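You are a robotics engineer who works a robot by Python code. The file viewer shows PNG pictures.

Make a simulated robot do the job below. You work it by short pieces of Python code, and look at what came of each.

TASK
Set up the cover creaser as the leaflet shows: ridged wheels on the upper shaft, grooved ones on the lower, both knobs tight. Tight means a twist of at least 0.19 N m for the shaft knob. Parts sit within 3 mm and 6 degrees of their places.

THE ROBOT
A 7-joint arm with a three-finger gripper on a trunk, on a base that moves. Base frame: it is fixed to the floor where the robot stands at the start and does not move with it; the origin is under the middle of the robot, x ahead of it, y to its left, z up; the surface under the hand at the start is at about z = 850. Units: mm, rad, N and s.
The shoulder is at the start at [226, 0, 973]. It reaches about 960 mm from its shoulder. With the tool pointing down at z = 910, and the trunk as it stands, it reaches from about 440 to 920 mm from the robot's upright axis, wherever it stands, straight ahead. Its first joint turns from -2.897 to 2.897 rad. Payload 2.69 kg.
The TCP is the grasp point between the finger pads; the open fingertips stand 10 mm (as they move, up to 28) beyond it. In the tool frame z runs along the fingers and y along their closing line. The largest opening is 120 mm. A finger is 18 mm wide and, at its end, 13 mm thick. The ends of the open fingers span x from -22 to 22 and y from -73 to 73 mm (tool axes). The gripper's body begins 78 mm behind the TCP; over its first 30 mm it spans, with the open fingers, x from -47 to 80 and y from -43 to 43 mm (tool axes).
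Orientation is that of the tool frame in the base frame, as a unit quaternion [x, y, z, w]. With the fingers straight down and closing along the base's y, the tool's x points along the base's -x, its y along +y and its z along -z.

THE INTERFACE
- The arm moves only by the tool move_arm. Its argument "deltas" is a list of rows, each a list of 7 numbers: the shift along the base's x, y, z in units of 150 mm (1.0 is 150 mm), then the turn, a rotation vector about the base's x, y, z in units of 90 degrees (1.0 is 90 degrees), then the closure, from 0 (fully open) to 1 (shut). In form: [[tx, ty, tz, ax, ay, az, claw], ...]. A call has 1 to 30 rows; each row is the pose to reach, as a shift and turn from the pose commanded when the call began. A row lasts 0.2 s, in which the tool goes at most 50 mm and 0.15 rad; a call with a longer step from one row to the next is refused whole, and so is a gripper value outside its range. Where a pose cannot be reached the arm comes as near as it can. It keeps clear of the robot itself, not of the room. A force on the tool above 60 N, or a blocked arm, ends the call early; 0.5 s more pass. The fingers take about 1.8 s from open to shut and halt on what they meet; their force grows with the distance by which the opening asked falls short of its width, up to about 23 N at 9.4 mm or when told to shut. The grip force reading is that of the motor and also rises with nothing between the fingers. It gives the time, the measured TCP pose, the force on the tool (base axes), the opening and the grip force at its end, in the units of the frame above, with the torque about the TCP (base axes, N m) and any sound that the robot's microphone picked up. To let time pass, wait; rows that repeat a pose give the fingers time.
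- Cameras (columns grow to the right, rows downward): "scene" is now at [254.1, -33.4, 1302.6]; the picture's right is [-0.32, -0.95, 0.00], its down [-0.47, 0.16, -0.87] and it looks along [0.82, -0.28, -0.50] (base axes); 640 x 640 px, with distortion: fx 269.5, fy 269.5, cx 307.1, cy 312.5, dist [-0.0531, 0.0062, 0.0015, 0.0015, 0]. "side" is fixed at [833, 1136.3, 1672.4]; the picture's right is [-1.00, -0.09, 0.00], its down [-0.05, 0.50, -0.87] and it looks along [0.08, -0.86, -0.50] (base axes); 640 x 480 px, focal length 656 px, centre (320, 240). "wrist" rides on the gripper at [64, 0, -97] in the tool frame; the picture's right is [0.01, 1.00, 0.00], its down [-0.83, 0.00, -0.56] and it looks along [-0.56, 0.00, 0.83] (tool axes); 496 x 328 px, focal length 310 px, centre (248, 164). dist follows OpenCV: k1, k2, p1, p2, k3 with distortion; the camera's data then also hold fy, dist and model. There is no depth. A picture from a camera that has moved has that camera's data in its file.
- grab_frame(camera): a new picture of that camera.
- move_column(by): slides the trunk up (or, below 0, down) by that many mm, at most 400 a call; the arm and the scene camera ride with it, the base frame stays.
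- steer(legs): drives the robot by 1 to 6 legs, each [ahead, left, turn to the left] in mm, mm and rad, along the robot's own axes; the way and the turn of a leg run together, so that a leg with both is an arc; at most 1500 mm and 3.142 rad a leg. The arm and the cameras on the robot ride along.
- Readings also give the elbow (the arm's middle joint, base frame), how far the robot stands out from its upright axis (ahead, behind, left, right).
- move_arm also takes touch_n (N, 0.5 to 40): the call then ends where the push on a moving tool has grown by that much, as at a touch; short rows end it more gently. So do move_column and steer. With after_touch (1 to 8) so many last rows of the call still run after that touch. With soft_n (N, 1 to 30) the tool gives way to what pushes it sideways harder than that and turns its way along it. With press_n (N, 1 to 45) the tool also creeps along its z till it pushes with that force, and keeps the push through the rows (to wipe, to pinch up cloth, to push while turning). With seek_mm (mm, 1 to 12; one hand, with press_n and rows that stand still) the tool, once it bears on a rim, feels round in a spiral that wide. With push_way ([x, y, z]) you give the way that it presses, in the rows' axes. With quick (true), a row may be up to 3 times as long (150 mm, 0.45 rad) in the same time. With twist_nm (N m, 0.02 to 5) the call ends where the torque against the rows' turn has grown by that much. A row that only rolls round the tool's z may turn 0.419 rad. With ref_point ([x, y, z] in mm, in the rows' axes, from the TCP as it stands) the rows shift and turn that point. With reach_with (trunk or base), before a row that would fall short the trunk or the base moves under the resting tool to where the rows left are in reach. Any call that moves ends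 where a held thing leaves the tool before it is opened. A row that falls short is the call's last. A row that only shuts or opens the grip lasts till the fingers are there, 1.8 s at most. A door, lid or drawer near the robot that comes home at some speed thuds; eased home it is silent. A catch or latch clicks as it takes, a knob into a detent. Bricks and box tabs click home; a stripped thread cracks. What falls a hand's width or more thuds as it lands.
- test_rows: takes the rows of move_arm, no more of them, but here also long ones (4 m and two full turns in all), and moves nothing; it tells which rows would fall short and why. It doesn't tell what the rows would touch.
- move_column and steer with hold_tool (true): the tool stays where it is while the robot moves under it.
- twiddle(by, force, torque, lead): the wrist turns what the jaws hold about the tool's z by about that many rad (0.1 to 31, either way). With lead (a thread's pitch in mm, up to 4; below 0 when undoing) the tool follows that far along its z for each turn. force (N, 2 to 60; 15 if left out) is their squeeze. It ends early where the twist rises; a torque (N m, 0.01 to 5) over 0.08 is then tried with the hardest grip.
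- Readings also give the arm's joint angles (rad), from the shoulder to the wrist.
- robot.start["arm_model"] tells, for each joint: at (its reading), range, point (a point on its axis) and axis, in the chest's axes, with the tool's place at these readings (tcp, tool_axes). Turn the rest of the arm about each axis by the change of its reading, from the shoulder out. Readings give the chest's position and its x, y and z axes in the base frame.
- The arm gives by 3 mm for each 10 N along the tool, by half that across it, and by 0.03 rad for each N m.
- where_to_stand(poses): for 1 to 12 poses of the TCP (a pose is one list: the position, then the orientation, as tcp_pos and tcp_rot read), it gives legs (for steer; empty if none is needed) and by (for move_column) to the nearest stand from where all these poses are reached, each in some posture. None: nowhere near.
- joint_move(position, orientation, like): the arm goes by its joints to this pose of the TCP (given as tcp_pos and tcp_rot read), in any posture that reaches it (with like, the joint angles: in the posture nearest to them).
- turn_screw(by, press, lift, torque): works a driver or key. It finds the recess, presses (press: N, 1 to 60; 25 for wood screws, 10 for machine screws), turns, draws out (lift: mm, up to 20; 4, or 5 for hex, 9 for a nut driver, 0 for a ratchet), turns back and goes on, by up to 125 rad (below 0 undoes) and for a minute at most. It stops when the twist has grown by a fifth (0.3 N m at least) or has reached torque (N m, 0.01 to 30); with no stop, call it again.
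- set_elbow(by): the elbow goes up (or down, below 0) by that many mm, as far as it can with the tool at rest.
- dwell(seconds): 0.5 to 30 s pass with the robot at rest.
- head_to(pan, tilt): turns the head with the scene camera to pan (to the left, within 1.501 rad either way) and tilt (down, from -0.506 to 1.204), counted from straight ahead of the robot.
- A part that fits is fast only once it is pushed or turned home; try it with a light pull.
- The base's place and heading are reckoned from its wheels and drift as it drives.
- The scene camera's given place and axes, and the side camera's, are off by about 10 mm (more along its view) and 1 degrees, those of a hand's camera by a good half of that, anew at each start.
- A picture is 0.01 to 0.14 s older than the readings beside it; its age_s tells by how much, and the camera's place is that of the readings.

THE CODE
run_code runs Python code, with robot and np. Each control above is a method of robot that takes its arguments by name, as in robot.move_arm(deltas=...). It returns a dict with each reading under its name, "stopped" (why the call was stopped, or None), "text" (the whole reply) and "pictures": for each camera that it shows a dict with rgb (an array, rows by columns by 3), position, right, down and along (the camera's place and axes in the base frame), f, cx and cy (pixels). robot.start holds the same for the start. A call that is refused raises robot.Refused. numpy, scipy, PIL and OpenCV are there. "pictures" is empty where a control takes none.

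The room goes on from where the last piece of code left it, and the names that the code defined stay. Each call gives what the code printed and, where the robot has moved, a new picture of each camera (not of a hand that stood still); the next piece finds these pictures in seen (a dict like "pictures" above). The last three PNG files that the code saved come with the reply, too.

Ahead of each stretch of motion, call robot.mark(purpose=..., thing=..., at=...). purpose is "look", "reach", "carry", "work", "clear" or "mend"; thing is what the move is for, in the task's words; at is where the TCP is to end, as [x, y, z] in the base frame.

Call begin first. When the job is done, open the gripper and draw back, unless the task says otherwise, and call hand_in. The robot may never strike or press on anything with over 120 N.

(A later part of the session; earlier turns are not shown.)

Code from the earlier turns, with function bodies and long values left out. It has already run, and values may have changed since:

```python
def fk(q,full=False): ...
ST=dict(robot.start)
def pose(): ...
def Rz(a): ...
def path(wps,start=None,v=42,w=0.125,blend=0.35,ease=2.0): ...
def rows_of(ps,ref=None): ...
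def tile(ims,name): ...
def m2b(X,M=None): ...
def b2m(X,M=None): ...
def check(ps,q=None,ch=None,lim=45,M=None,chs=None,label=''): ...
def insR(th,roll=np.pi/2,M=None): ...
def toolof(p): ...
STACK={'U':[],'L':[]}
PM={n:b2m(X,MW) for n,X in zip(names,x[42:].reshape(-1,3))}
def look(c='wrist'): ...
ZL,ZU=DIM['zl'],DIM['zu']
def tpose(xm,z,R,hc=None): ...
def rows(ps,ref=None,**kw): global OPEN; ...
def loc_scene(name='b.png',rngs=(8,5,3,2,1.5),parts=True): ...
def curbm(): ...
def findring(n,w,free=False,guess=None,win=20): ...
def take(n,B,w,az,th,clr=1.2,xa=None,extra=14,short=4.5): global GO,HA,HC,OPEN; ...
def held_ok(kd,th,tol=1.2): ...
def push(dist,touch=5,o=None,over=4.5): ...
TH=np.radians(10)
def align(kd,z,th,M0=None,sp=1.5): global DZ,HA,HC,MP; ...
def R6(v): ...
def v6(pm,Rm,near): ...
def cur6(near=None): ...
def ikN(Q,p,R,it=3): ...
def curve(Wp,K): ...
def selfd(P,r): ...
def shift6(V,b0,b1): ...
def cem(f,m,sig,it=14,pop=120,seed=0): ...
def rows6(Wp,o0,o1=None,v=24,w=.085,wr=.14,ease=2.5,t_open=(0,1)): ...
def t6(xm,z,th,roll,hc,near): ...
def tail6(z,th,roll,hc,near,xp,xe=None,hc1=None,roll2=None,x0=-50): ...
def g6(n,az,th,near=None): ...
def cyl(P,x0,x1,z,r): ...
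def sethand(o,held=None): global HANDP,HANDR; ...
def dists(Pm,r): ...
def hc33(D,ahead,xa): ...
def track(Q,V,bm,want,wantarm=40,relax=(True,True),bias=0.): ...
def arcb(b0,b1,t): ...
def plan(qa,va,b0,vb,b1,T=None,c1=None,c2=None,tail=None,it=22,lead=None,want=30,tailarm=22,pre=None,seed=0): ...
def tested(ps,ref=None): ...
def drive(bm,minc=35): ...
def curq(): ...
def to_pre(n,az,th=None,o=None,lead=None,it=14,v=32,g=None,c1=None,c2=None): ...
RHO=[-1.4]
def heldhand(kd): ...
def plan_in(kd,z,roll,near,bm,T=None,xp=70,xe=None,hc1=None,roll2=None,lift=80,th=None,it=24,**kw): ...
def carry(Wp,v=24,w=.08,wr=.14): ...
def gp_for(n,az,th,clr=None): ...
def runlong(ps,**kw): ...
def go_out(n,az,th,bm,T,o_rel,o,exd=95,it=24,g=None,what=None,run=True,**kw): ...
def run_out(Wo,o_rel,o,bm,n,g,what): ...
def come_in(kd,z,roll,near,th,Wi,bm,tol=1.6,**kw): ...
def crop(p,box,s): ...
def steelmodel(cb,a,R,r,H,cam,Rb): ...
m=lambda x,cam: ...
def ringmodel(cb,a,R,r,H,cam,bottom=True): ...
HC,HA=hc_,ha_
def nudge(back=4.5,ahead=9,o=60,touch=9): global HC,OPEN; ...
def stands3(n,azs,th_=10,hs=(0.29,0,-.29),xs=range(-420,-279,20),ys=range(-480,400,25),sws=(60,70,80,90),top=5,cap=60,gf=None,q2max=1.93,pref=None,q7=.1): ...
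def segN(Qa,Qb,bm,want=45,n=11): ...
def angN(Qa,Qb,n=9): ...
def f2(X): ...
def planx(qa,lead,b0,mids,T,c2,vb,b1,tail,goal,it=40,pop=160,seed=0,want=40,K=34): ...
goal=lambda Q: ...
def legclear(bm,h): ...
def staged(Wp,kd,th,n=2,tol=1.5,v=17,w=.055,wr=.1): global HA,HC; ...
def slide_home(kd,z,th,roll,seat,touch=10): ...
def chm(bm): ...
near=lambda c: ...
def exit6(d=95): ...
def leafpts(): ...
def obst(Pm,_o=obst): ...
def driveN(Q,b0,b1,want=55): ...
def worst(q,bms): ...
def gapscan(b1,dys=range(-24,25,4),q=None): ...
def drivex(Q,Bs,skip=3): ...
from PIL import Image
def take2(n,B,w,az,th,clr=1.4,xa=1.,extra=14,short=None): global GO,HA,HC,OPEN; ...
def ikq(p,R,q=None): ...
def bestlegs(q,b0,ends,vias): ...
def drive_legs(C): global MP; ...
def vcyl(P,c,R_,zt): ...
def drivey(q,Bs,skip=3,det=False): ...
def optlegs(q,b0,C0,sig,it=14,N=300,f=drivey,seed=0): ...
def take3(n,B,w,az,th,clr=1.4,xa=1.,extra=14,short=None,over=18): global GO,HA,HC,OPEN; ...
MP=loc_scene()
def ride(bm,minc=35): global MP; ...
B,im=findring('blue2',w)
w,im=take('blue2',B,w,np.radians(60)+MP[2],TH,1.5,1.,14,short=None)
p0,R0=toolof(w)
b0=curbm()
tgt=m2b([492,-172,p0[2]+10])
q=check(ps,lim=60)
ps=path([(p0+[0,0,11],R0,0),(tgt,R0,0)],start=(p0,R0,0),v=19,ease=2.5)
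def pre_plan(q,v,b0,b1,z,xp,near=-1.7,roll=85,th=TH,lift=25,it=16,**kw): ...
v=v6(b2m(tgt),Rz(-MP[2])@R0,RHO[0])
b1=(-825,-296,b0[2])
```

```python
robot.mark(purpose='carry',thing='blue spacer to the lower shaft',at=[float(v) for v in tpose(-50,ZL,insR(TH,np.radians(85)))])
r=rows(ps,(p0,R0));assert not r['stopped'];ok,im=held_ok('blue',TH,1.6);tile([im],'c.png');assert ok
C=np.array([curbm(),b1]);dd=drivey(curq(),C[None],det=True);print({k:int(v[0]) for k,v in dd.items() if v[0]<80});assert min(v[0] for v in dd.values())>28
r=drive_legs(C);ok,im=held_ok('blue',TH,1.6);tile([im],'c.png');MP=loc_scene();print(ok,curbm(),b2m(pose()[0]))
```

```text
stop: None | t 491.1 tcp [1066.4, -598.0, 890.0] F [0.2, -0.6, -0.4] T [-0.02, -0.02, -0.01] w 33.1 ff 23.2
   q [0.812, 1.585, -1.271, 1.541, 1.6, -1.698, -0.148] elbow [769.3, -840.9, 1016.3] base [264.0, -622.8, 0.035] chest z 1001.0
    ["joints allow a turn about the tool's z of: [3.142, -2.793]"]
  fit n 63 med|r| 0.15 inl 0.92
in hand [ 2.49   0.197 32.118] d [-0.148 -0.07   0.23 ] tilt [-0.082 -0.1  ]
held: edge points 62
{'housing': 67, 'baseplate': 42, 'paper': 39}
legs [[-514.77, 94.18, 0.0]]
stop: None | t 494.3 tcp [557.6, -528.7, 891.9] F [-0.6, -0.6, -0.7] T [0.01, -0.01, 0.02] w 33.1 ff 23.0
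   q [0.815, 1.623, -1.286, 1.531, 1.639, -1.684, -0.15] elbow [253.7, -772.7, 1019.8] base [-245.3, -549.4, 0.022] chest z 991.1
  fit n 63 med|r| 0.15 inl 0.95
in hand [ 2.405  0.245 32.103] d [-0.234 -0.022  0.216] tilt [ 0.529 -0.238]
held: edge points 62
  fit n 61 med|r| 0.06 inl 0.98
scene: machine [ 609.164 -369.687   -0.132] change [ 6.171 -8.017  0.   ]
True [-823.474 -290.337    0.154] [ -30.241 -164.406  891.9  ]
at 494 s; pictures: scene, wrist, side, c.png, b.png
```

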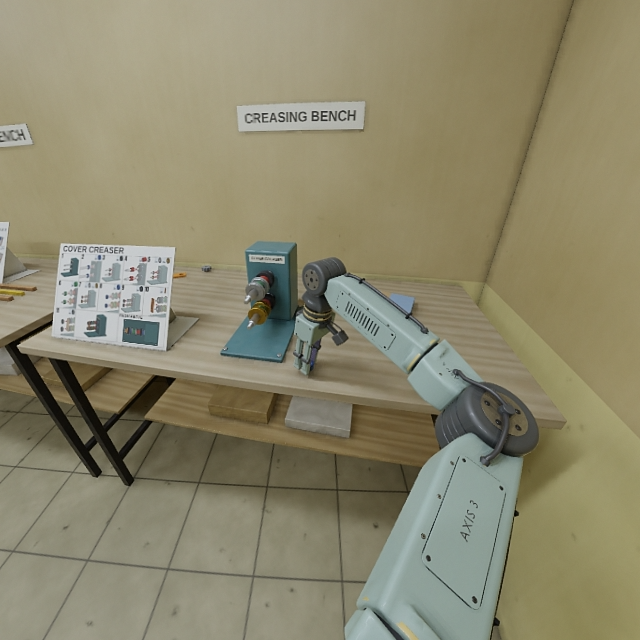

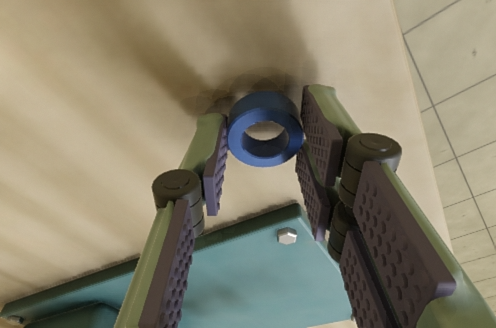

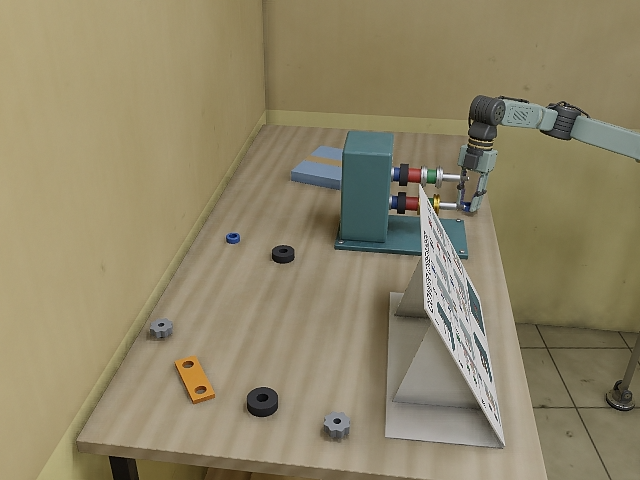

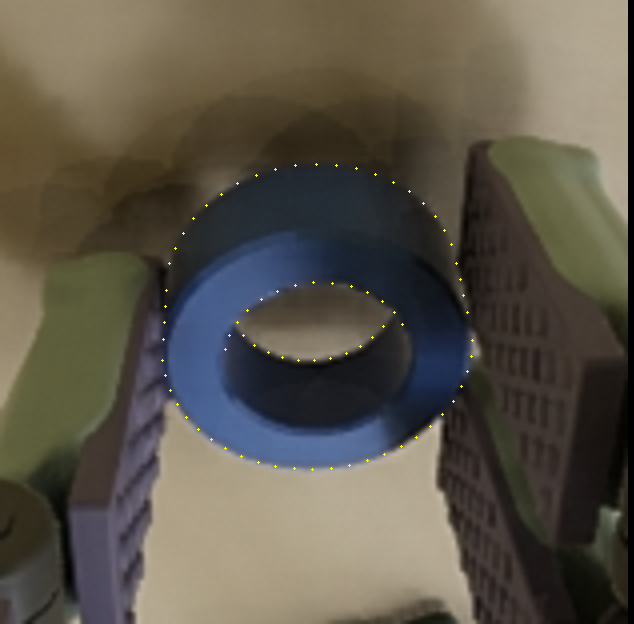

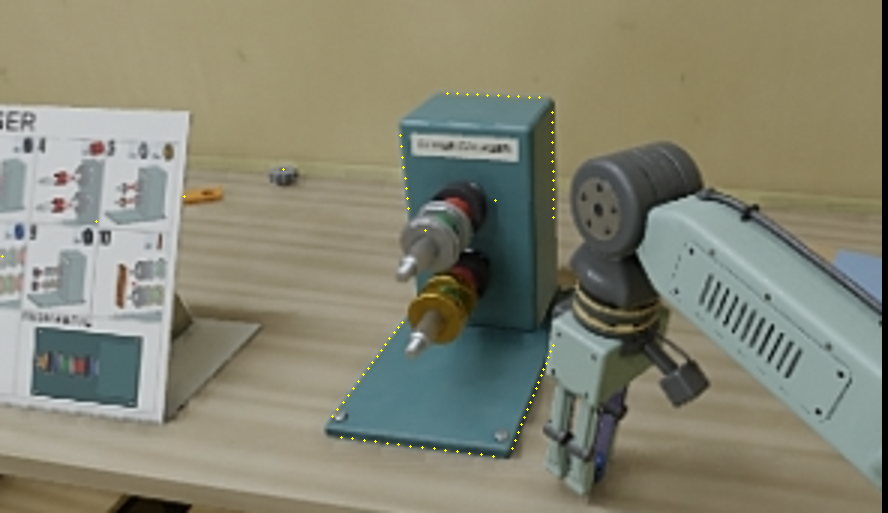

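```python
def swing_in(kd,z,xp,roll=85,near=-1.7,lift=22,th=TH,v=17,w_=.06,wr=.1,**kw):
    Wi,qi=plan_in(kd,z,roll,near,curbm(),xp=xp,lift=lift,th=th,it=20,**kw);ps=rows6(Wi[0],0,0,v=v,w=w_,wr=wr);print('rows',len(ps))
    for p,R,o in ps[::4]: print('  ',b2m(p+R@HC).round(),(R.T@[0,0,-1]).round(2))
    return Wi,ps
Wi,ps=swing_in('blue',ZL,66);assert len(ps)<=30;tested(ps)
r=rows(ps);RHO[0]=Wi[0][-1][5];assert not r['stopped']
w=align('blue',ZL,TH,sp=3)
```

```text
plan cost 1.62
   {'arm': 176.6, 'hand': 5.24, 'short': 0.0, 'mg': 0.2, 'self': 58.53, 'len': 192.21, 'step': 0.16}
   {'arm': 88.24, 'hand': -27.97, 'short': 0.0, 'mg': 0.22, 'self': 66.73, 'len': 116.0, 'step': 0.09}
   q [ 0.62  1.77 -1.8   2.28  0.04 -1.61  0.22] [ 0.61  1.76 -1.82  1.95  0.02 -1.3   0.22]
   ctrl [[-30, -164, 914, 0.2, -0.1, -1.0], [-42, -118, 920, 0.1, -0.4, -1.3], [-59, -60, 931, 0.1, -0.9, -1.6], [-82, -3, 945, 0.3, -1.5, -1.8]]
rows 28
   [ -29. -162.  863.] [0.18 0.   0.98]
   [ -29. -136.  886.] [0.23 0.2  0.95]
   [ -30. -107.  894.] [0.24 0.44 0.86]
   [-32. -80. 903.] [0.19 0.66 0.73]
   [-35. -56. 914.] [0.13 0.83 0.55]
   [-40. -32. 926.] [0.04 0.94 0.34]
   [-47.  -9. 939.] [-0.05  0.99  0.11]
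stop: None | t 500.1 tcp [527.4, -361.1, 945.5] F [-1.3, -0.9, 0.1] T [0.02, -0.03, 0.01] w 33.1 ff 22.7
   q [0.641, 1.752, -1.794, 2.299, 0.021, -1.62, 0.202] elbow [289.9, -714.1, 1047.7] base [-245.8, -549.3, 0.022] chest z 994.5
    ["joints allow a turn about the tool's z of: [4.189, -3.491]"]
  fit n 63 med|r| 0.16 inl 0.95
in hand [ 1.903  0.348 33.043] d [-0.735  0.08   1.155] tilt [-0.406 -0.839]
  fit n 97 med|r| 0.34 inl 0.70
machine [ 609.085 -371.424   -0.132    0.872] change [-0.079 -1.737  0.   ]
ring face [-48.062   2.042  -0.671]
at 500 s; pictures: scene, wrist, side, a.png, b.png
```

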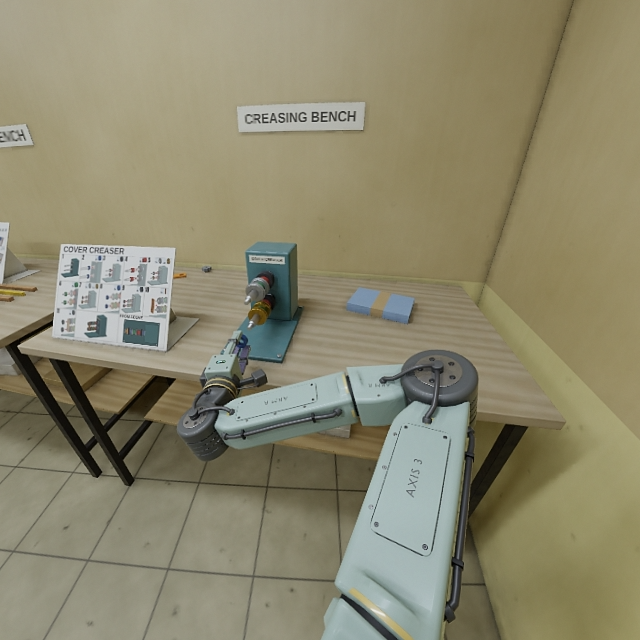

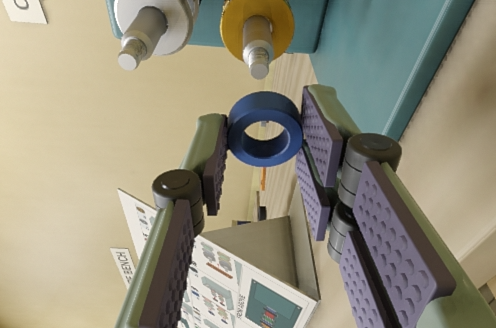

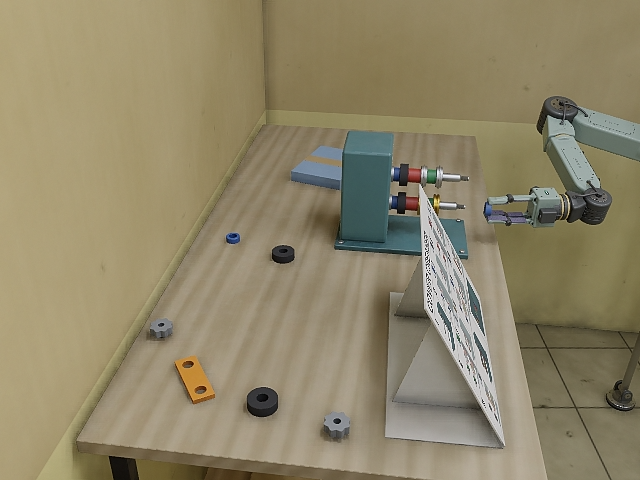

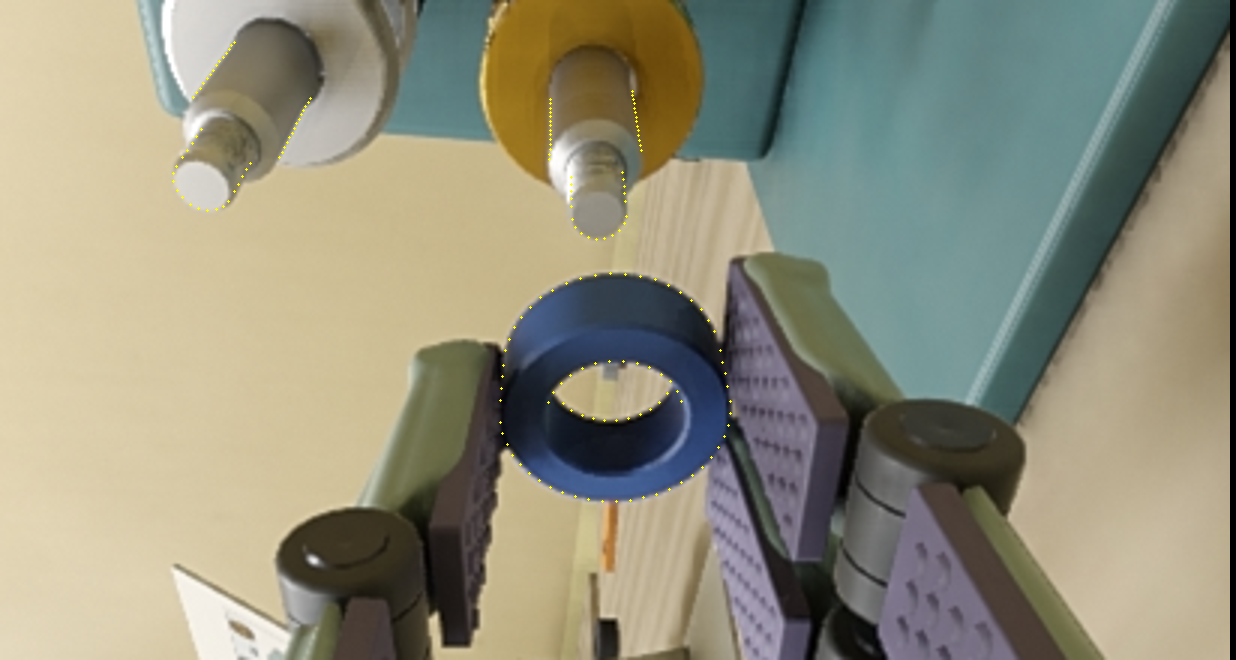

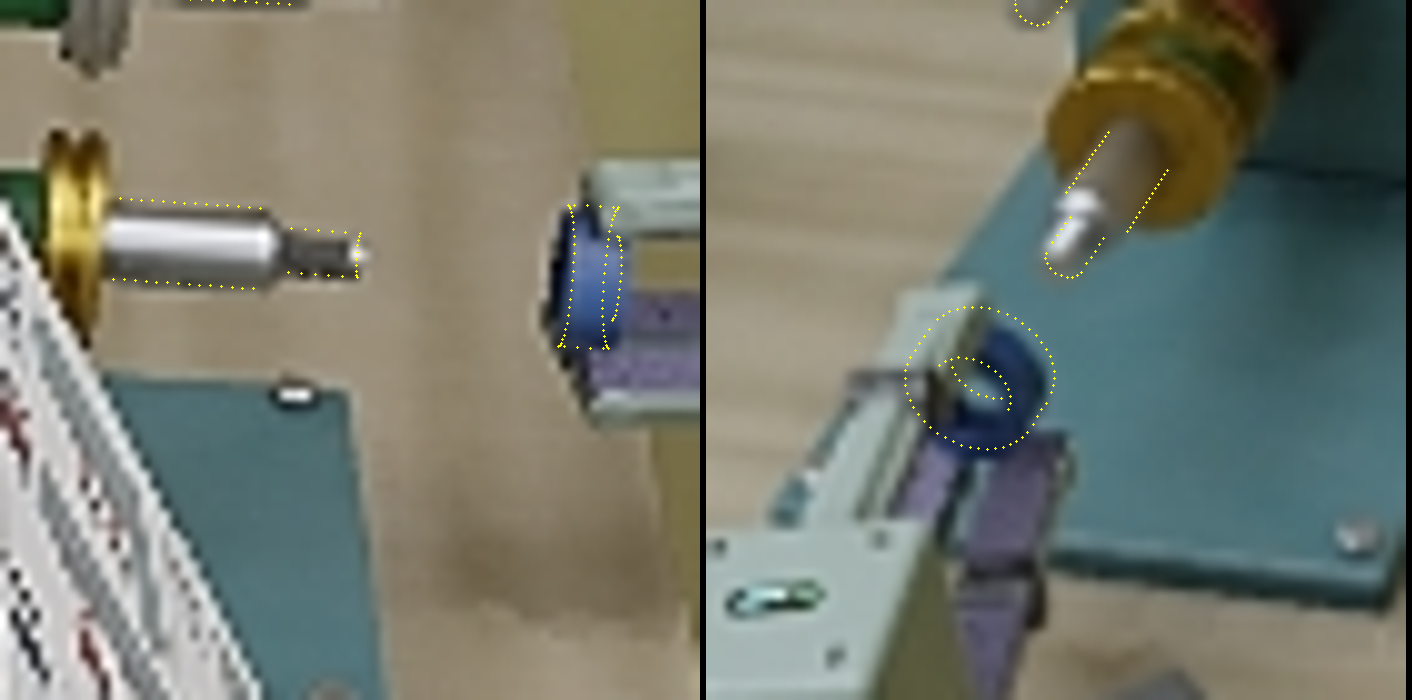

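```python
r,xm=slide_home('blue',ZL,TH,85,61.5)
```

```text
stop: stopped in row 21: the force on the tool changed by as much as was asked; the commanded pose now lies on the row's line, as far along as the tool got | t 507.1 tcp [637.4, -378.3, 946.3] F [-1.7, 1.7, -0.4] T [0.01, 0.01, 0.04] w 33.1 ff 22.5
   q [0.641, 1.758, -1.801, 1.993, 0.019, -1.307, 0.206] elbow [287.5, -717.1, 1046.8] base [-245.7, -549.3, 0.022] chest z 987.8
    ["joints allow a turn about the tool's z of: [6.283, -3.665]", "stopped in row 21: the force on the tool changed by as much as was asked; the commanded pose now lies on the row's line, as far along as the tool got"]
ring face at 61.8
at 507 s; pictures: scene, wrist, side, b.png
```

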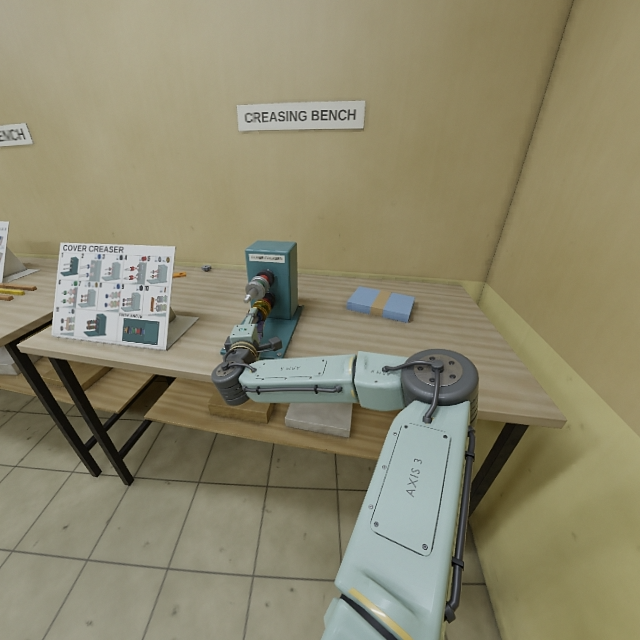

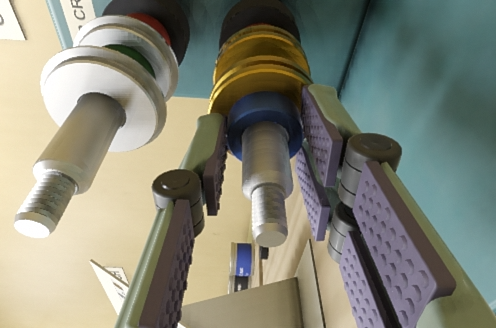

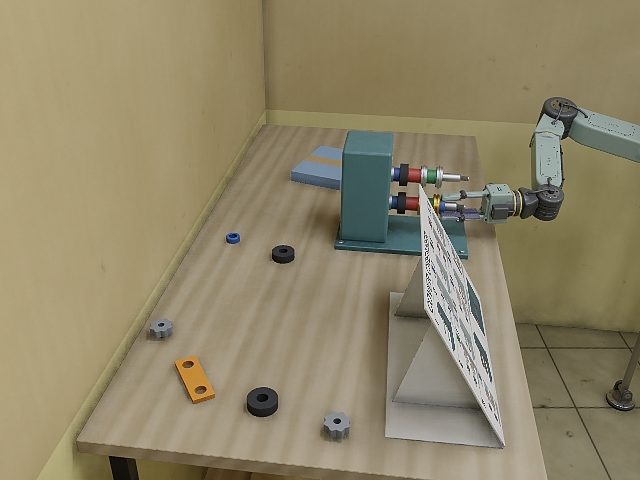

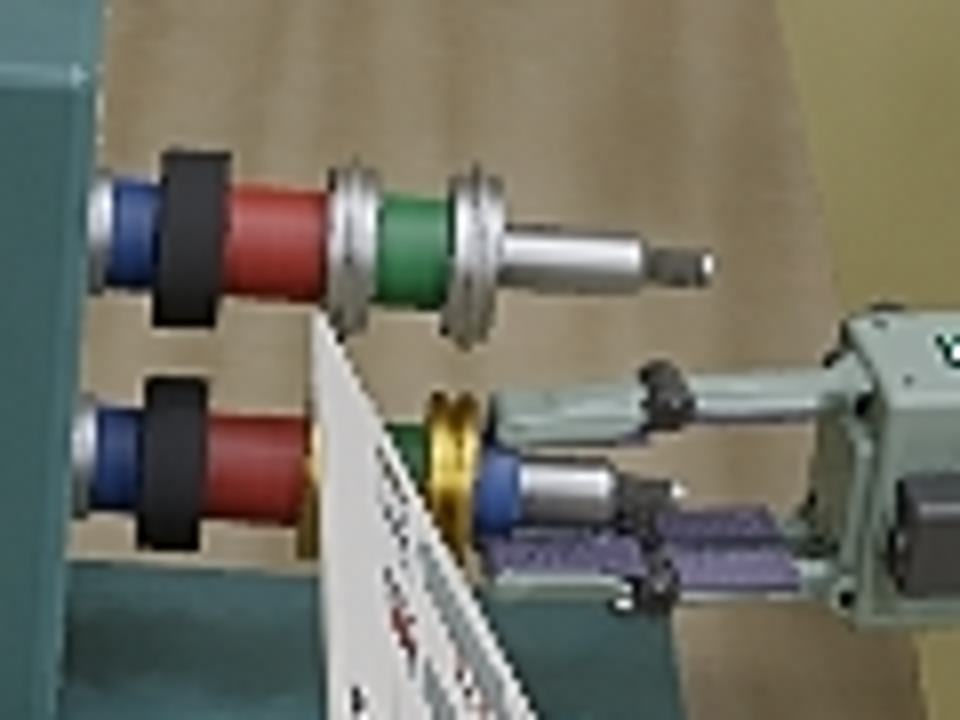

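```python
STACK['L'].append((14,17));PM['blueF']=np.array([556.5,82.3,862.])
o=stands4('blueF',(45,55,65),10,(.15,),(-300,-290),(-300,-280,-260,-240),(-80,-90),8)
bm=(-300,-275,.15)
Wo,g=go_out('blueF',55,TH,bm,(-40,-170,960,.2,-.6,-1.2),44,48,exd=55,run=False,it=26)
```

```text
blueF az,h,bx,by,sw (45, 0.15, -290, -240, -90) arm 66 (21) hand 57 [ 0.26  1.74 -1.47  1.03  1.64 -1.57  0.14]
blueF az,h,bx,by,sw (45, 0.15, -290, -240, -80) arm 65 (16) hand 57 [ 0.27  1.82 -1.63  1.03  1.79 -1.48  0.13]
blueF az,h,bx,by,sw (45, 0.15, -290, -260, -90) arm 66 (21) hand 57 [ 0.21  1.74 -1.48  0.97  1.64 -1.57  0.14]
blueF az,h,bx,by,sw (45, 0.15, -290, -260, -80) arm 65 (16) hand 57 [ 0.21  1.82 -1.64  0.97  1.79 -1.49  0.13]
blueF az,h,bx,by,sw (45, 0.15, -290, -280, -90) arm 66 (21) hand 57 [ 0.15  1.74 -1.49  0.91  1.63 -1.57  0.14]
blueF az,h,bx,by,sw (45, 0.15, -290, -280, -80) arm 64 (16) hand 57 [ 0.15  1.82 -1.64  0.91  1.79 -1.49  0.13]
blueF az,h,bx,by,sw (45, 0.15, -290, -300, -90) arm 64 (16) hand 57 [ 0.08  1.74 -1.5   0.83  1.62 -1.57  0.13]
blueF az,h,bx,by,sw (45, 0.15, -290, -300, -80) arm 61 (16) hand 57 [ 0.08  1.81 -1.65  0.83  1.78 -1.5   0.12]
plan cost 3.04
   {'arm': 102.79, 'hand': 9.93, 'short': 3.28, 'mg': 0.11, 'self': 32.29, 'len': 187.28, 'step': 0.15}
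   {'drive': 55.03}
   {'arm': 58.46, 'hand': 52.97, 'short': 0.0, 'mg': 0.1, 'self': 34.81, 'len': 220.73, 'step': 0.1}
   {'arm': 57.02, 'hand': 1.25, 'short': 0.0, 'mg': 0.17, 'self': 80.96, 'len': 58.0, 'step': 0.04}
   q [ 0.99  1.88 -1.43  1.79  1.45 -1.12 -0.36] [ 0.13  1.86 -1.57  0.79  1.8  -1.6  -0.12] [ 0.13  1.79 -1.6   0.83  1.77 -1.52 -0.1 ]
   ctrl [[-25, -13, 947, 0.3, -1.5, -1.8], [-3, -87, 935, 0.2, -1.1, -1.7], [16, -160, 952, 0.2, -0.6, -1.4]]
   ctrl [[542, -48, 941, 0.2, -0.3, -1.2], [548, 71, 940, 0.1, -0.1, -1.0]]
at 507 s; pictures: none, as the robot has not moved
```

```python
bm=(-296,-262,.15)
Wo,g=go_out('blueF',46,TH,bm,(-30,-170,950,.2,-.5,-1.1),44,48,exd=55,run=False,it=30,seed=1)
```

```text
plan cost 3.05
   {'arm': 102.86, 'hand': 9.96, 'short': 3.25, 'mg': 0.14, 'self': 34.13, 'len': 191.98, 'step': 0.14}
   {'drive': 55.35}
   {'arm': 61.51, 'hand': 54.53, 'short': 0.0, 'mg': 0.11, 'self': 36.22, 'len': 216.28, 'step': 0.09}
   {'arm': 59.72, 'hand': 1.25, 'short': 0.0, 'mg': 0.16, 'self': 79.3, 'len': 58.0, 'step': 0.04}
   q [ 1.01  1.85 -1.39  1.79  1.49 -1.15 -0.46] [ 0.19  1.87 -1.56  0.89  1.79 -1.59  0.08] [ 0.19  1.79 -1.6   0.93  1.75 -1.51  0.09]
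   ctrl [[-25, -13, 947, 0.3, -1.5, -1.8], [-2, -93, 935, 0.1, -1.0, -1.6], [8, -167, 953, 0.2, -0.6, -1.5]]
   ctrl [[545, -38, 943, 0.2, -0.4, -1.2], [547, 72, 940, 0.1, -0.1, -0.8]]
at 507 s; pictures: none, as the robot has not moved
```

```python
run_out(Wo,44,48,bm,'blueF',g,'blue spacer')
w=to_pre('blueF',46,TH,48);B,im=findring('blueF',w);tile([im],'c.png');print(b2m(B),worst(curq(),[curbm()]))
```

```text
stop: None | t 510.1 tcp [596.4, -538.8, 950.8] F [1.3, -1.1, -0.1] T [0.01, -0.06, 0.02] w 47.9 ff 0.1
   q [1.037, 1.838, -1.393, 1.815, 1.477, -1.141, -0.459] elbow [195.7, -815.7, 1088.4] base [-245.7, -549.3, 0.022] chest z 990.0
    ["joints allow a turn about the tool's z of: [3.491, -2.443]"]
drive clearance 56
legs [[525.985, -53.64, -0.004]]
stop: None | t 513.4 tcp [1114.5, -585.5, 950.4] F [0.1, 0.0, -0.2] T [0.05, -0.03, -0.02] w 47.9 ff 0.0
   q [1.037, 1.838, -1.393, 1.817, 1.475, -1.143, -0.456] elbow [708.2, -859.7, 1090.7] base [272.6, -584.8, 0.009] chest z 988.8
  fit n 54 med|r| 0.12 inl 0.89
scene: machine [ 609.518 -369.693   -0.136] change [ 0.433  1.731 -0.005]
stand [-304.61  -258.838    0.145]
plan cost 1.35
   {'arm': 53.91, 'hand': 54.19, 'short': 0.0, 'mg': 0.12, 'self': 36.6, 'len': 225.79, 'step': 0.08}
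   {'arm': 52.11, 'hand': 1.25, 'short': 0.0, 'mg': 0.17, 'self': 80.4, 'len': 58.0, 'step': 0.04}
   q [ 0.16  1.86 -1.56  0.84  1.78 -1.6   0.04] [ 0.16  1.79 -1.6   0.87  1.74 -1.52  0.06]
   ctrl [[537, -71, 947, 0.2, -0.4, -1.3], [542, 4, 944, 0.2, -0.3, -1.0], [547, 72, 940, 0.1, -0.1, -0.8]]
stop: None | t 515.7 tcp [1160.5, -371.9, 939.7] F [-0.1, 0.8, 0.6] T [0.0, 0.02, 0.03] w 47.9 ff 0.1
   q [0.185, 1.857, -1.539, 0.876, 1.761, -1.606, 0.063] elbow [845.9, -605.0, 1091.8] base [273.1, -584.8, 0.009] chest z 988.3
    ["joints allow a turn about the tool's z of: [2.967, -2.967]"]
  fit n 80 med|r| 0.09 inl 1.00
blueF at [1171.09 -366.62   16.92   10.15   12.07  849.27] shift [-0.95 -2.94]
[555.96  79.26 849.27] {'table': (60, 45, -304), 'housing': (58, 16, -304), 'wall': (65, 25, -304)}
at 516 s; pictures: scene, wrist, side, b.png, c.png
```

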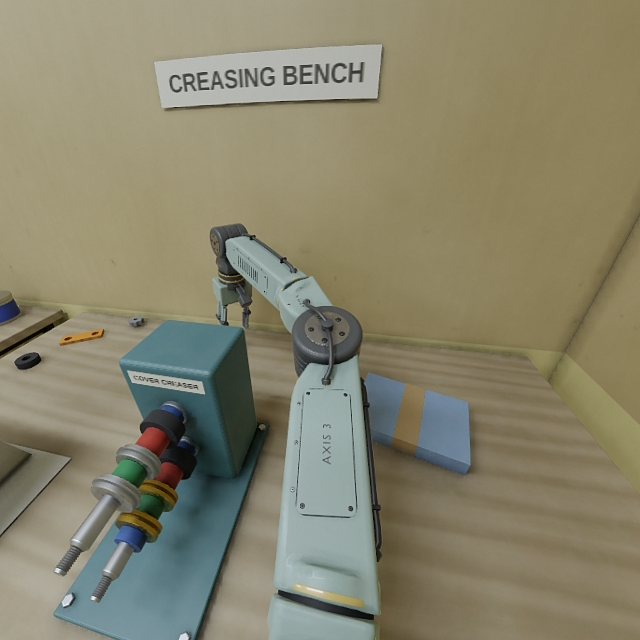

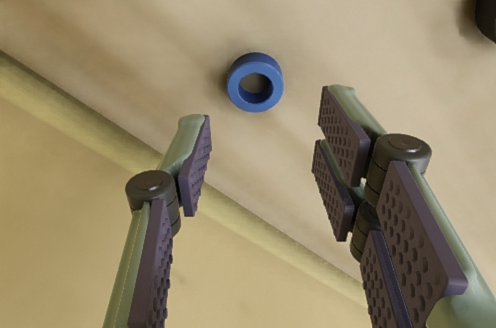

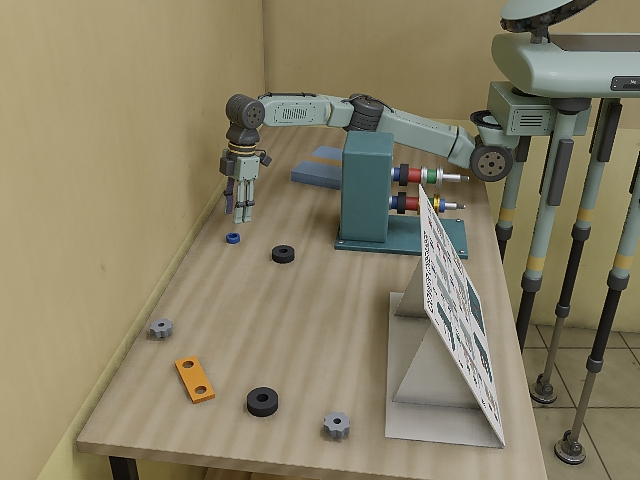

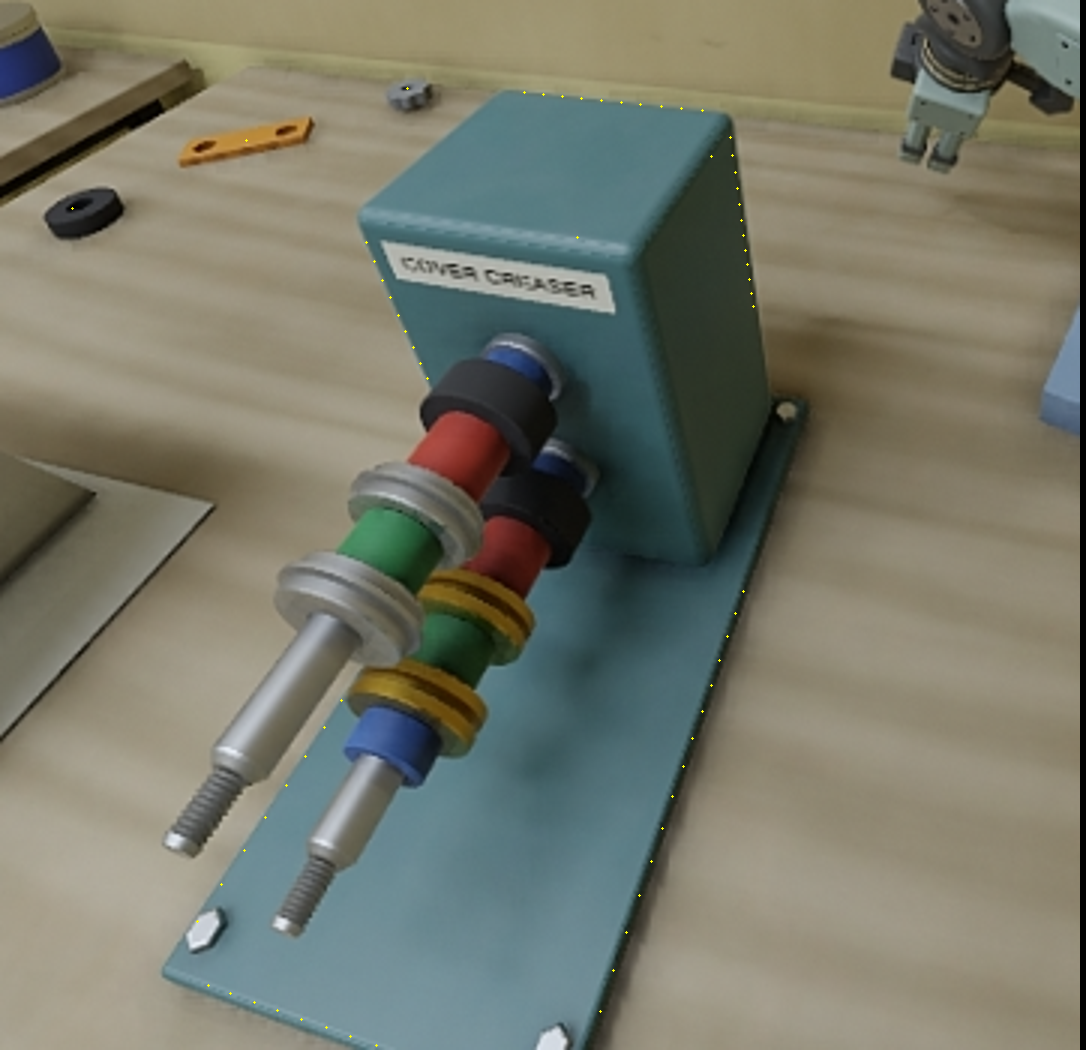

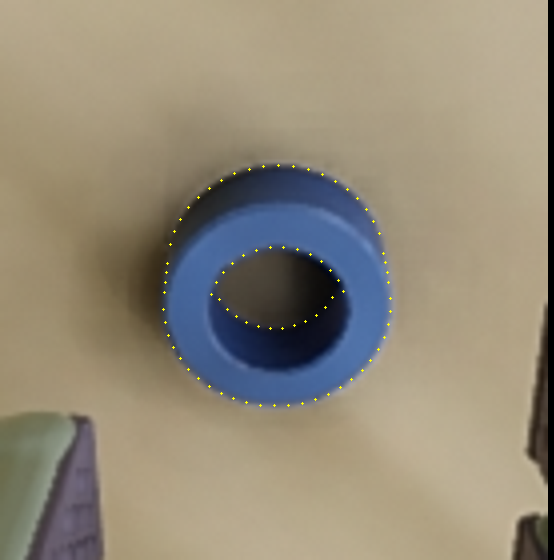

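```python
cp,cR=chm(curbm());pts=fk(curq(),True)[2];print((cp+np.array(pts)@cR.T).round(),robot.start['chest position'],ST['trunk travel left (down, up)'])
s=look('side');Image.fromarray(crop(s,(420,90,580,250),6)).save('b.png')
```

```text
[[ -85. -228. 1088.]
 [ -85. -228.  988.]
 [  19. -232. 1019.]
 [ 262. -206. 1091.]
 [ 360. -144. 1122.]
 [ 516.   38. 1172.]
 [ 525.   46. 1103.]] [125.2, -0.8, 972.1] [-567.0, 47.0]
at 516 s; pictures: b.png
```

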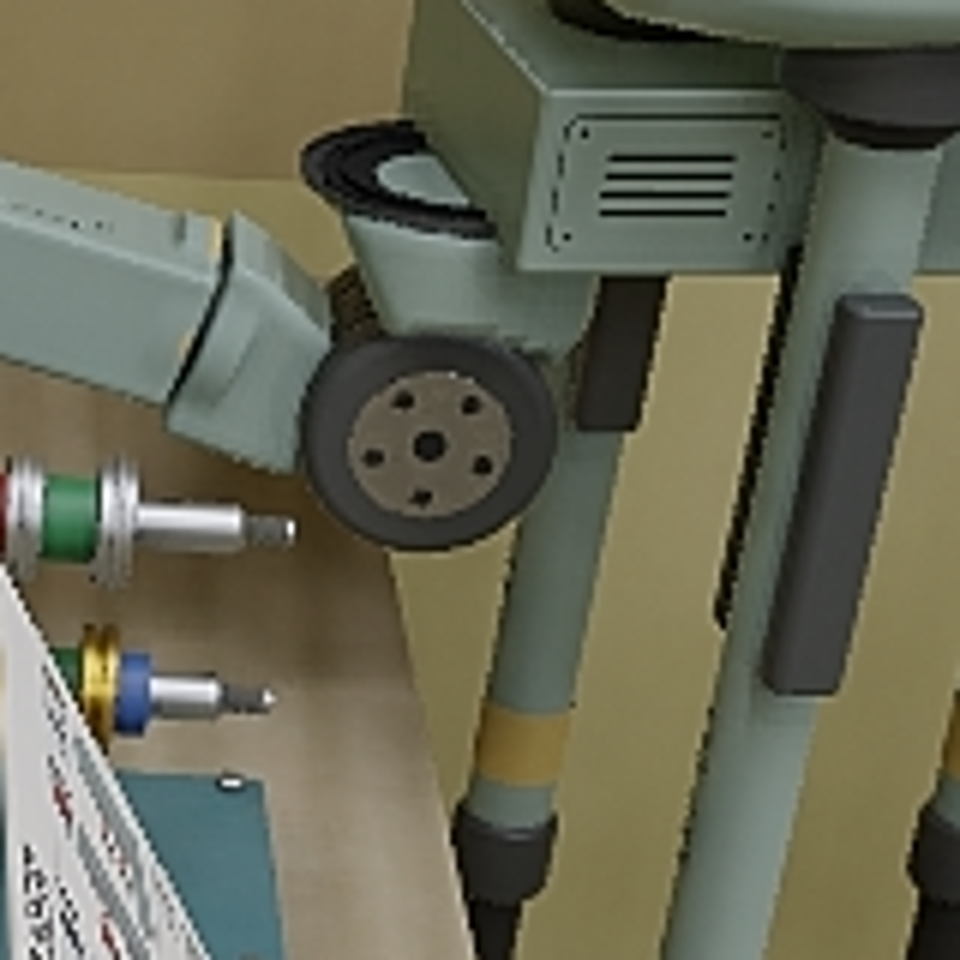

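```python
w,im=take('blueF',B,w,np.radians(46)+MP[2],TH,1.6,1.,14,short=None);tile([im],'c.png');print(HC)
heldhand('blue');p0,R0=toolof(w);b0=curbm()
tgt=m2b([500,-155,p0[2]+11]);ps=path([(p0+[0,0,11],R0,0),(tgt,R0,0)],start=(p0,R0,0),v=19,ease=2.5)
q=check(ps,lim=60);tested(ps,(p0,R0))
for by in(-290,-280,-270,-260):
    C=np.array([b0,(-825,by,b0[2])]);print(by,{k:int(v[0]) for k,v in drivey(q,C[None],det=True).items() if v[0]<80})
v=v6(b2m(tgt),Rz(-MP[2])@R0,RHO[0]);b1=(-825,-280,b0[2])
Wi,qi=pre_plan(q,v,b0,b1,ZU,66)
```

```text
stop: None | t 517.8 tcp [1168.5, -369.1, 882.5] F [0.2, 0.2, -0.3] T [-0.03, -0.01, 0.0] w 32.8 ff 22.3
   q [0.204, 1.773, -1.569, 0.927, 1.721, -1.517, 0.079] elbow [852.2, -615.8, 1066.0] base [273.1, -584.8, 0.009] chest z 991.4
    ["joints allow a turn about the tool's z of: [2.967, -2.967]"]
  fit n 64 med|r| 0.13 inl 1.00
in hand [ 2.033  0.155 32.735] d [ 0.122  0.155 -0.432] tilt [-0.036  0.593]
[ 2.033  0.155 32.735]
 n 16 err 0.1 q [ 0.85  1.79 -1.46  1.52  1.78 -1.52  0.03] margin [2.01 0.36 1.   0.88 1.08 0.47 2.89] maxstep 0.08 elbow [ 757. -821. 1075.] {('table', 'knuckle'): (48, 0), ('housing', 'fore'): (59, 0), ('wall', 'palm'): (56, 0)}
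-290 {'housing': 62, 'baseplate': 40, 'paper': 38}
-280 {'housing': 58, 'baseplate': 36, 'paper': 43}
-270 {'housing': 54, 'baseplate': 33, 'paper': 48}
-260 {'housing': 51, 'baseplate': 29, 'paper': 52}
plan cost 1.81
   {'arm': 182.07, 'hand': 8.26, 'short': 0.0, 'mg': 0.11, 'self': 36.11, 'len': 229.83, 'step': 0.12}
   {'arm': 145.26, 'hand': -27.32, 'short': 0.0, 'mg': 0.12, 'self': 53.15, 'len': 116.0, 'step': 0.09}
   q [ 0.69  1.88 -1.61  2.3   0.22 -1.55  0.15] [ 0.66  1.85 -1.67  1.97  0.17 -1.25  0.12]
   ctrl [[-21, -176, 919, 0.1, -0.1, -0.8], [-37, -123, 946, 0.3, -0.5, -1.5], [-57, -63, 979, 0.3, -1.0, -1.9], [-83, -4, 1020, 0.3, -1.5, -1.8]]
at 518 s; pictures: scene, wrist, side, c.png
```

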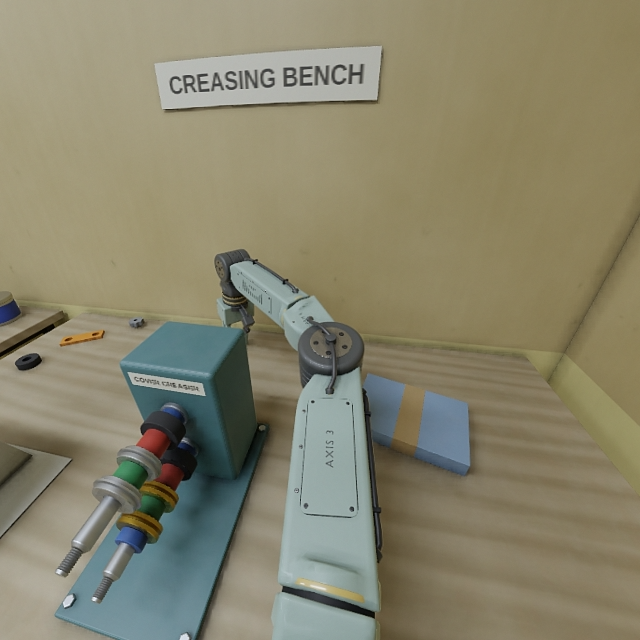

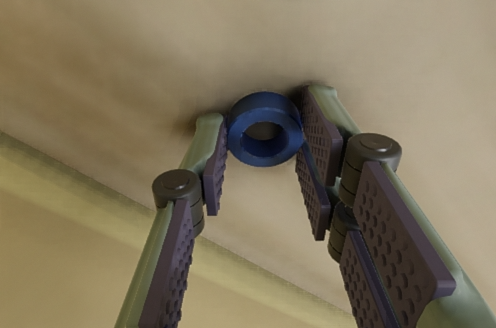

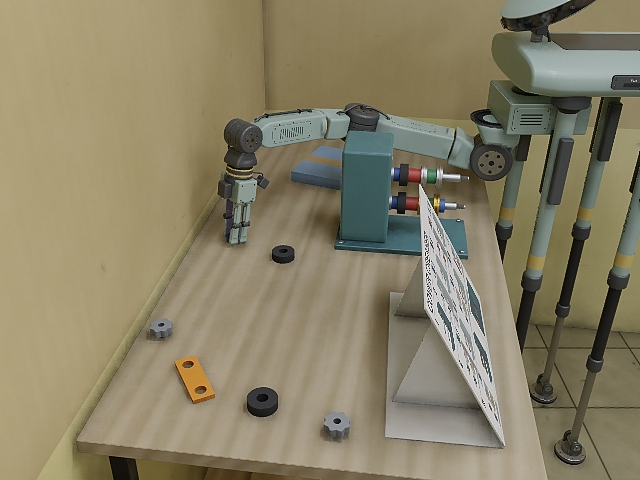

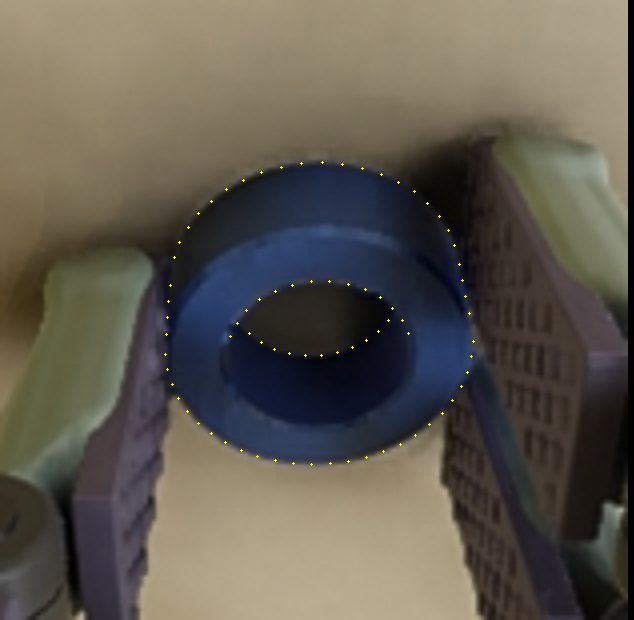

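```python
robot.mark(purpose='carry',thing='blue spacer to the upper shaft',at=[float(v) for v in tpose(-50,ZU,insR(TH,np.radians(85)))])
r=rows(ps,(p0,R0));assert not r['stopped'];ok,im=held_ok('blue',TH,1.6);tile([im],'c.png');assert ok
b1=(-825,-283,b0[2]);C=np.array([curbm(),b1]);dd=drivey(curq(),C[None],det=True);print({k:int(v[0]) for k,v in dd.items() if v[0]<80});assert min(v[0] for v in dd.values())>28
r=drive_legs(C);ok,im=held_ok('blue',TH,1.6);tile([im],'c.png');MP=loc_scene();print(ok,curbm(),b2m(pose()[0]))
assert ok
Wi,ps=swing_in('blue',ZU,66)
```

```text
stop: None | t 521.6 tcp [1081.8, -590.7, 893.1] F [0.0, 0.2, -0.8] T [0.03, -0.02, -0.04] w 32.8 ff 22.8
   q [0.866, 1.808, -1.466, 1.524, 1.801, -1.506, 0.03] elbow [754.1, -821.6, 1076.3] base [273.1, -584.8, 0.009] chest z 987.7
    ["joints allow a turn about the tool's z of: [3.142, -2.967]"]
  fit n 64 med|r| 0.11 inl 0.95
in hand [ 1.864  0.075 33.135] d [-0.169 -0.08   0.4  ] tilt [ 0.142 -0.406]
held: edge points 63
{'housing': 65, 'baseplate': 42, 'paper': 36}
legs [[-518.914, 51.352, 0.0]]
stop: None | t 524.8 tcp [567.3, -553.7, 893.3] F [-0.5, 0.1, 0.3] T [0.0, 0.01, 0.01] w 32.8 ff 22.4
   q [0.866, 1.808, -1.466, 1.524, 1.801, -1.506, 0.03] elbow [239.1, -783.6, 1077.3] base [-243.1, -541.4, 0.01] chest z 989.2
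  fit n 65 med|r| 0.14 inl 0.95
in hand [ 1.823  0.027 33.087] d [-0.21  -0.127  0.351] tilt [-0.047 -0.528]
held: edge points 64
  fit n 68 med|r| 0.13 inl 0.99
scene: machine [ 609.883 -374.669   -0.141] change [ 0.365 -4.976 -0.005]
True [-821.181 -284.676    0.151] [ -17.061 -183.233  893.3  ]
plan cost 1.83
   {'arm': 186.28, 'hand': 6.75, 'short': 0.0, 'mg': 0.1, 'self': 33.14, 'len': 236.27, 'step': 0.13}
   {'arm': 145.27, 'hand': -27.32, 'short': 0.0, 'mg': 0.11, 'self': 52.36, 'len': 116.0, 'step': 0.09}
   q [ 0.69  1.9  -1.61  2.31  0.23 -1.56  0.16] [ 0.66  1.86 -1.67  1.98  0.18 -1.26  0.12]
   ctrl [[-17, -183, 915, 0.1, -0.1, -0.8], [-32, -133, 940, 0.2, -0.5, -1.6], [-49, -76, 972, 0.3, -1.0, -2.0], [-83, -4, 1020, 0.3, -1.5, -1.8]]
rows 29
   [ -15. -180.  864.] [ 0.18 -0.    0.98]
   [ -16. -161.  893.] [0.26 0.15 0.95]
   [ -17. -136.  907.] [0.25 0.39 0.89]
   [ -18. -107.  926.] [0.14 0.63 0.76]
   [-22. -79. 948.] [0.02 0.81 0.59]
   [-30. -50. 973.] [-0.06  0.92  0.39]
   [ -41.  -20. 1000.] [-0.09  0.98  0.17]
   [ -50.   -0. 1019.] [-0.09  1.    0.02]
at 525 s; pictures: scene, wrist, side, c.png, b.png
```

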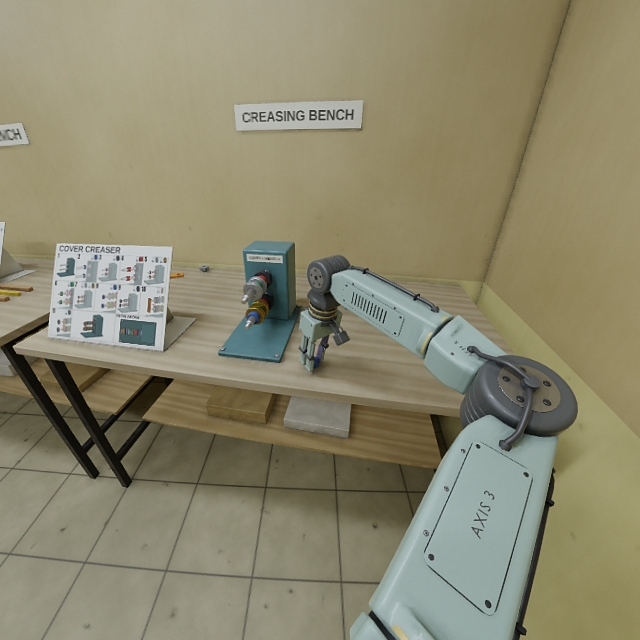

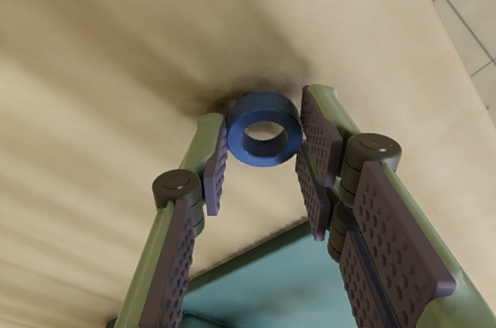

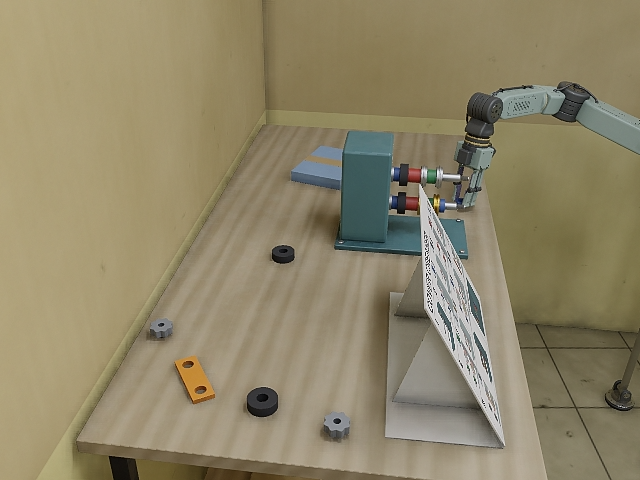

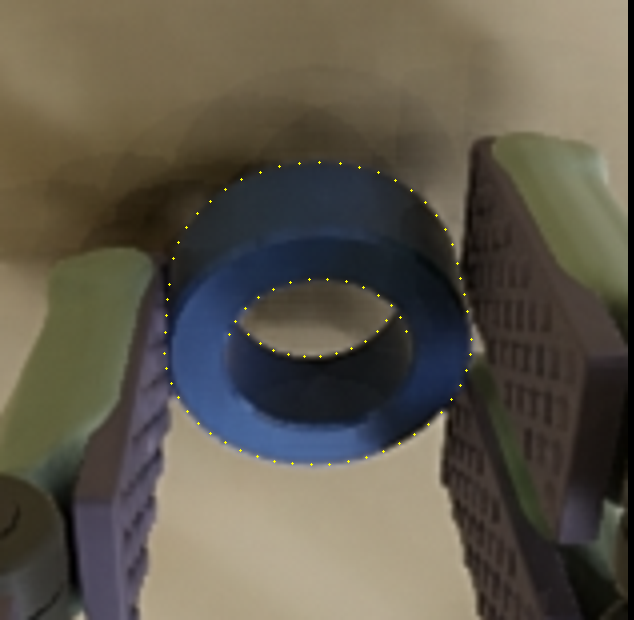

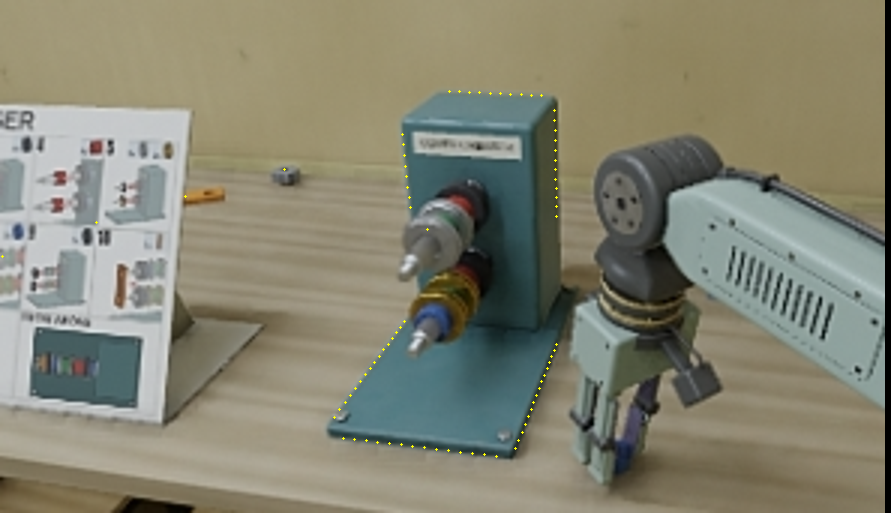

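```python
tested(ps);r=rows(ps);RHO[0]=Wi[0][-1][5];assert not r['stopped']
w=align('blue',ZU,TH,sp=3)
```

```text
stop: None | t 530.9 tcp [527.0, -368.0, 1019.6] F [-0.1, 0.1, -0.5] T [0.04, 0.0, 0.01] w 32.8 ff 22.9
   q [0.688, 1.895, -1.602, 2.32, 0.236, -1.571, 0.157] elbow [268.5, -729.2, 1101.2] base [-243.5, -541.3, 0.01] chest z 988.1
    ["joints allow a turn about the tool's z of: [4.363, -3.316]"]
  fit n 65 med|r| 0.11 inl 0.97
in hand [ 1.497  0.189 33.661] d [-0.536  0.034  0.925] tilt [-0.508 -0.911]
  fit n 95 med|r| 0.39 inl 0.69
machine [ 610.675 -376.603   -0.141    1.259] change [ 0.792 -1.935 -0.   ]
ring face [-50.348   1.629  -0.251]
at 531 s; pictures: scene, wrist, side, a.png, b.png
```

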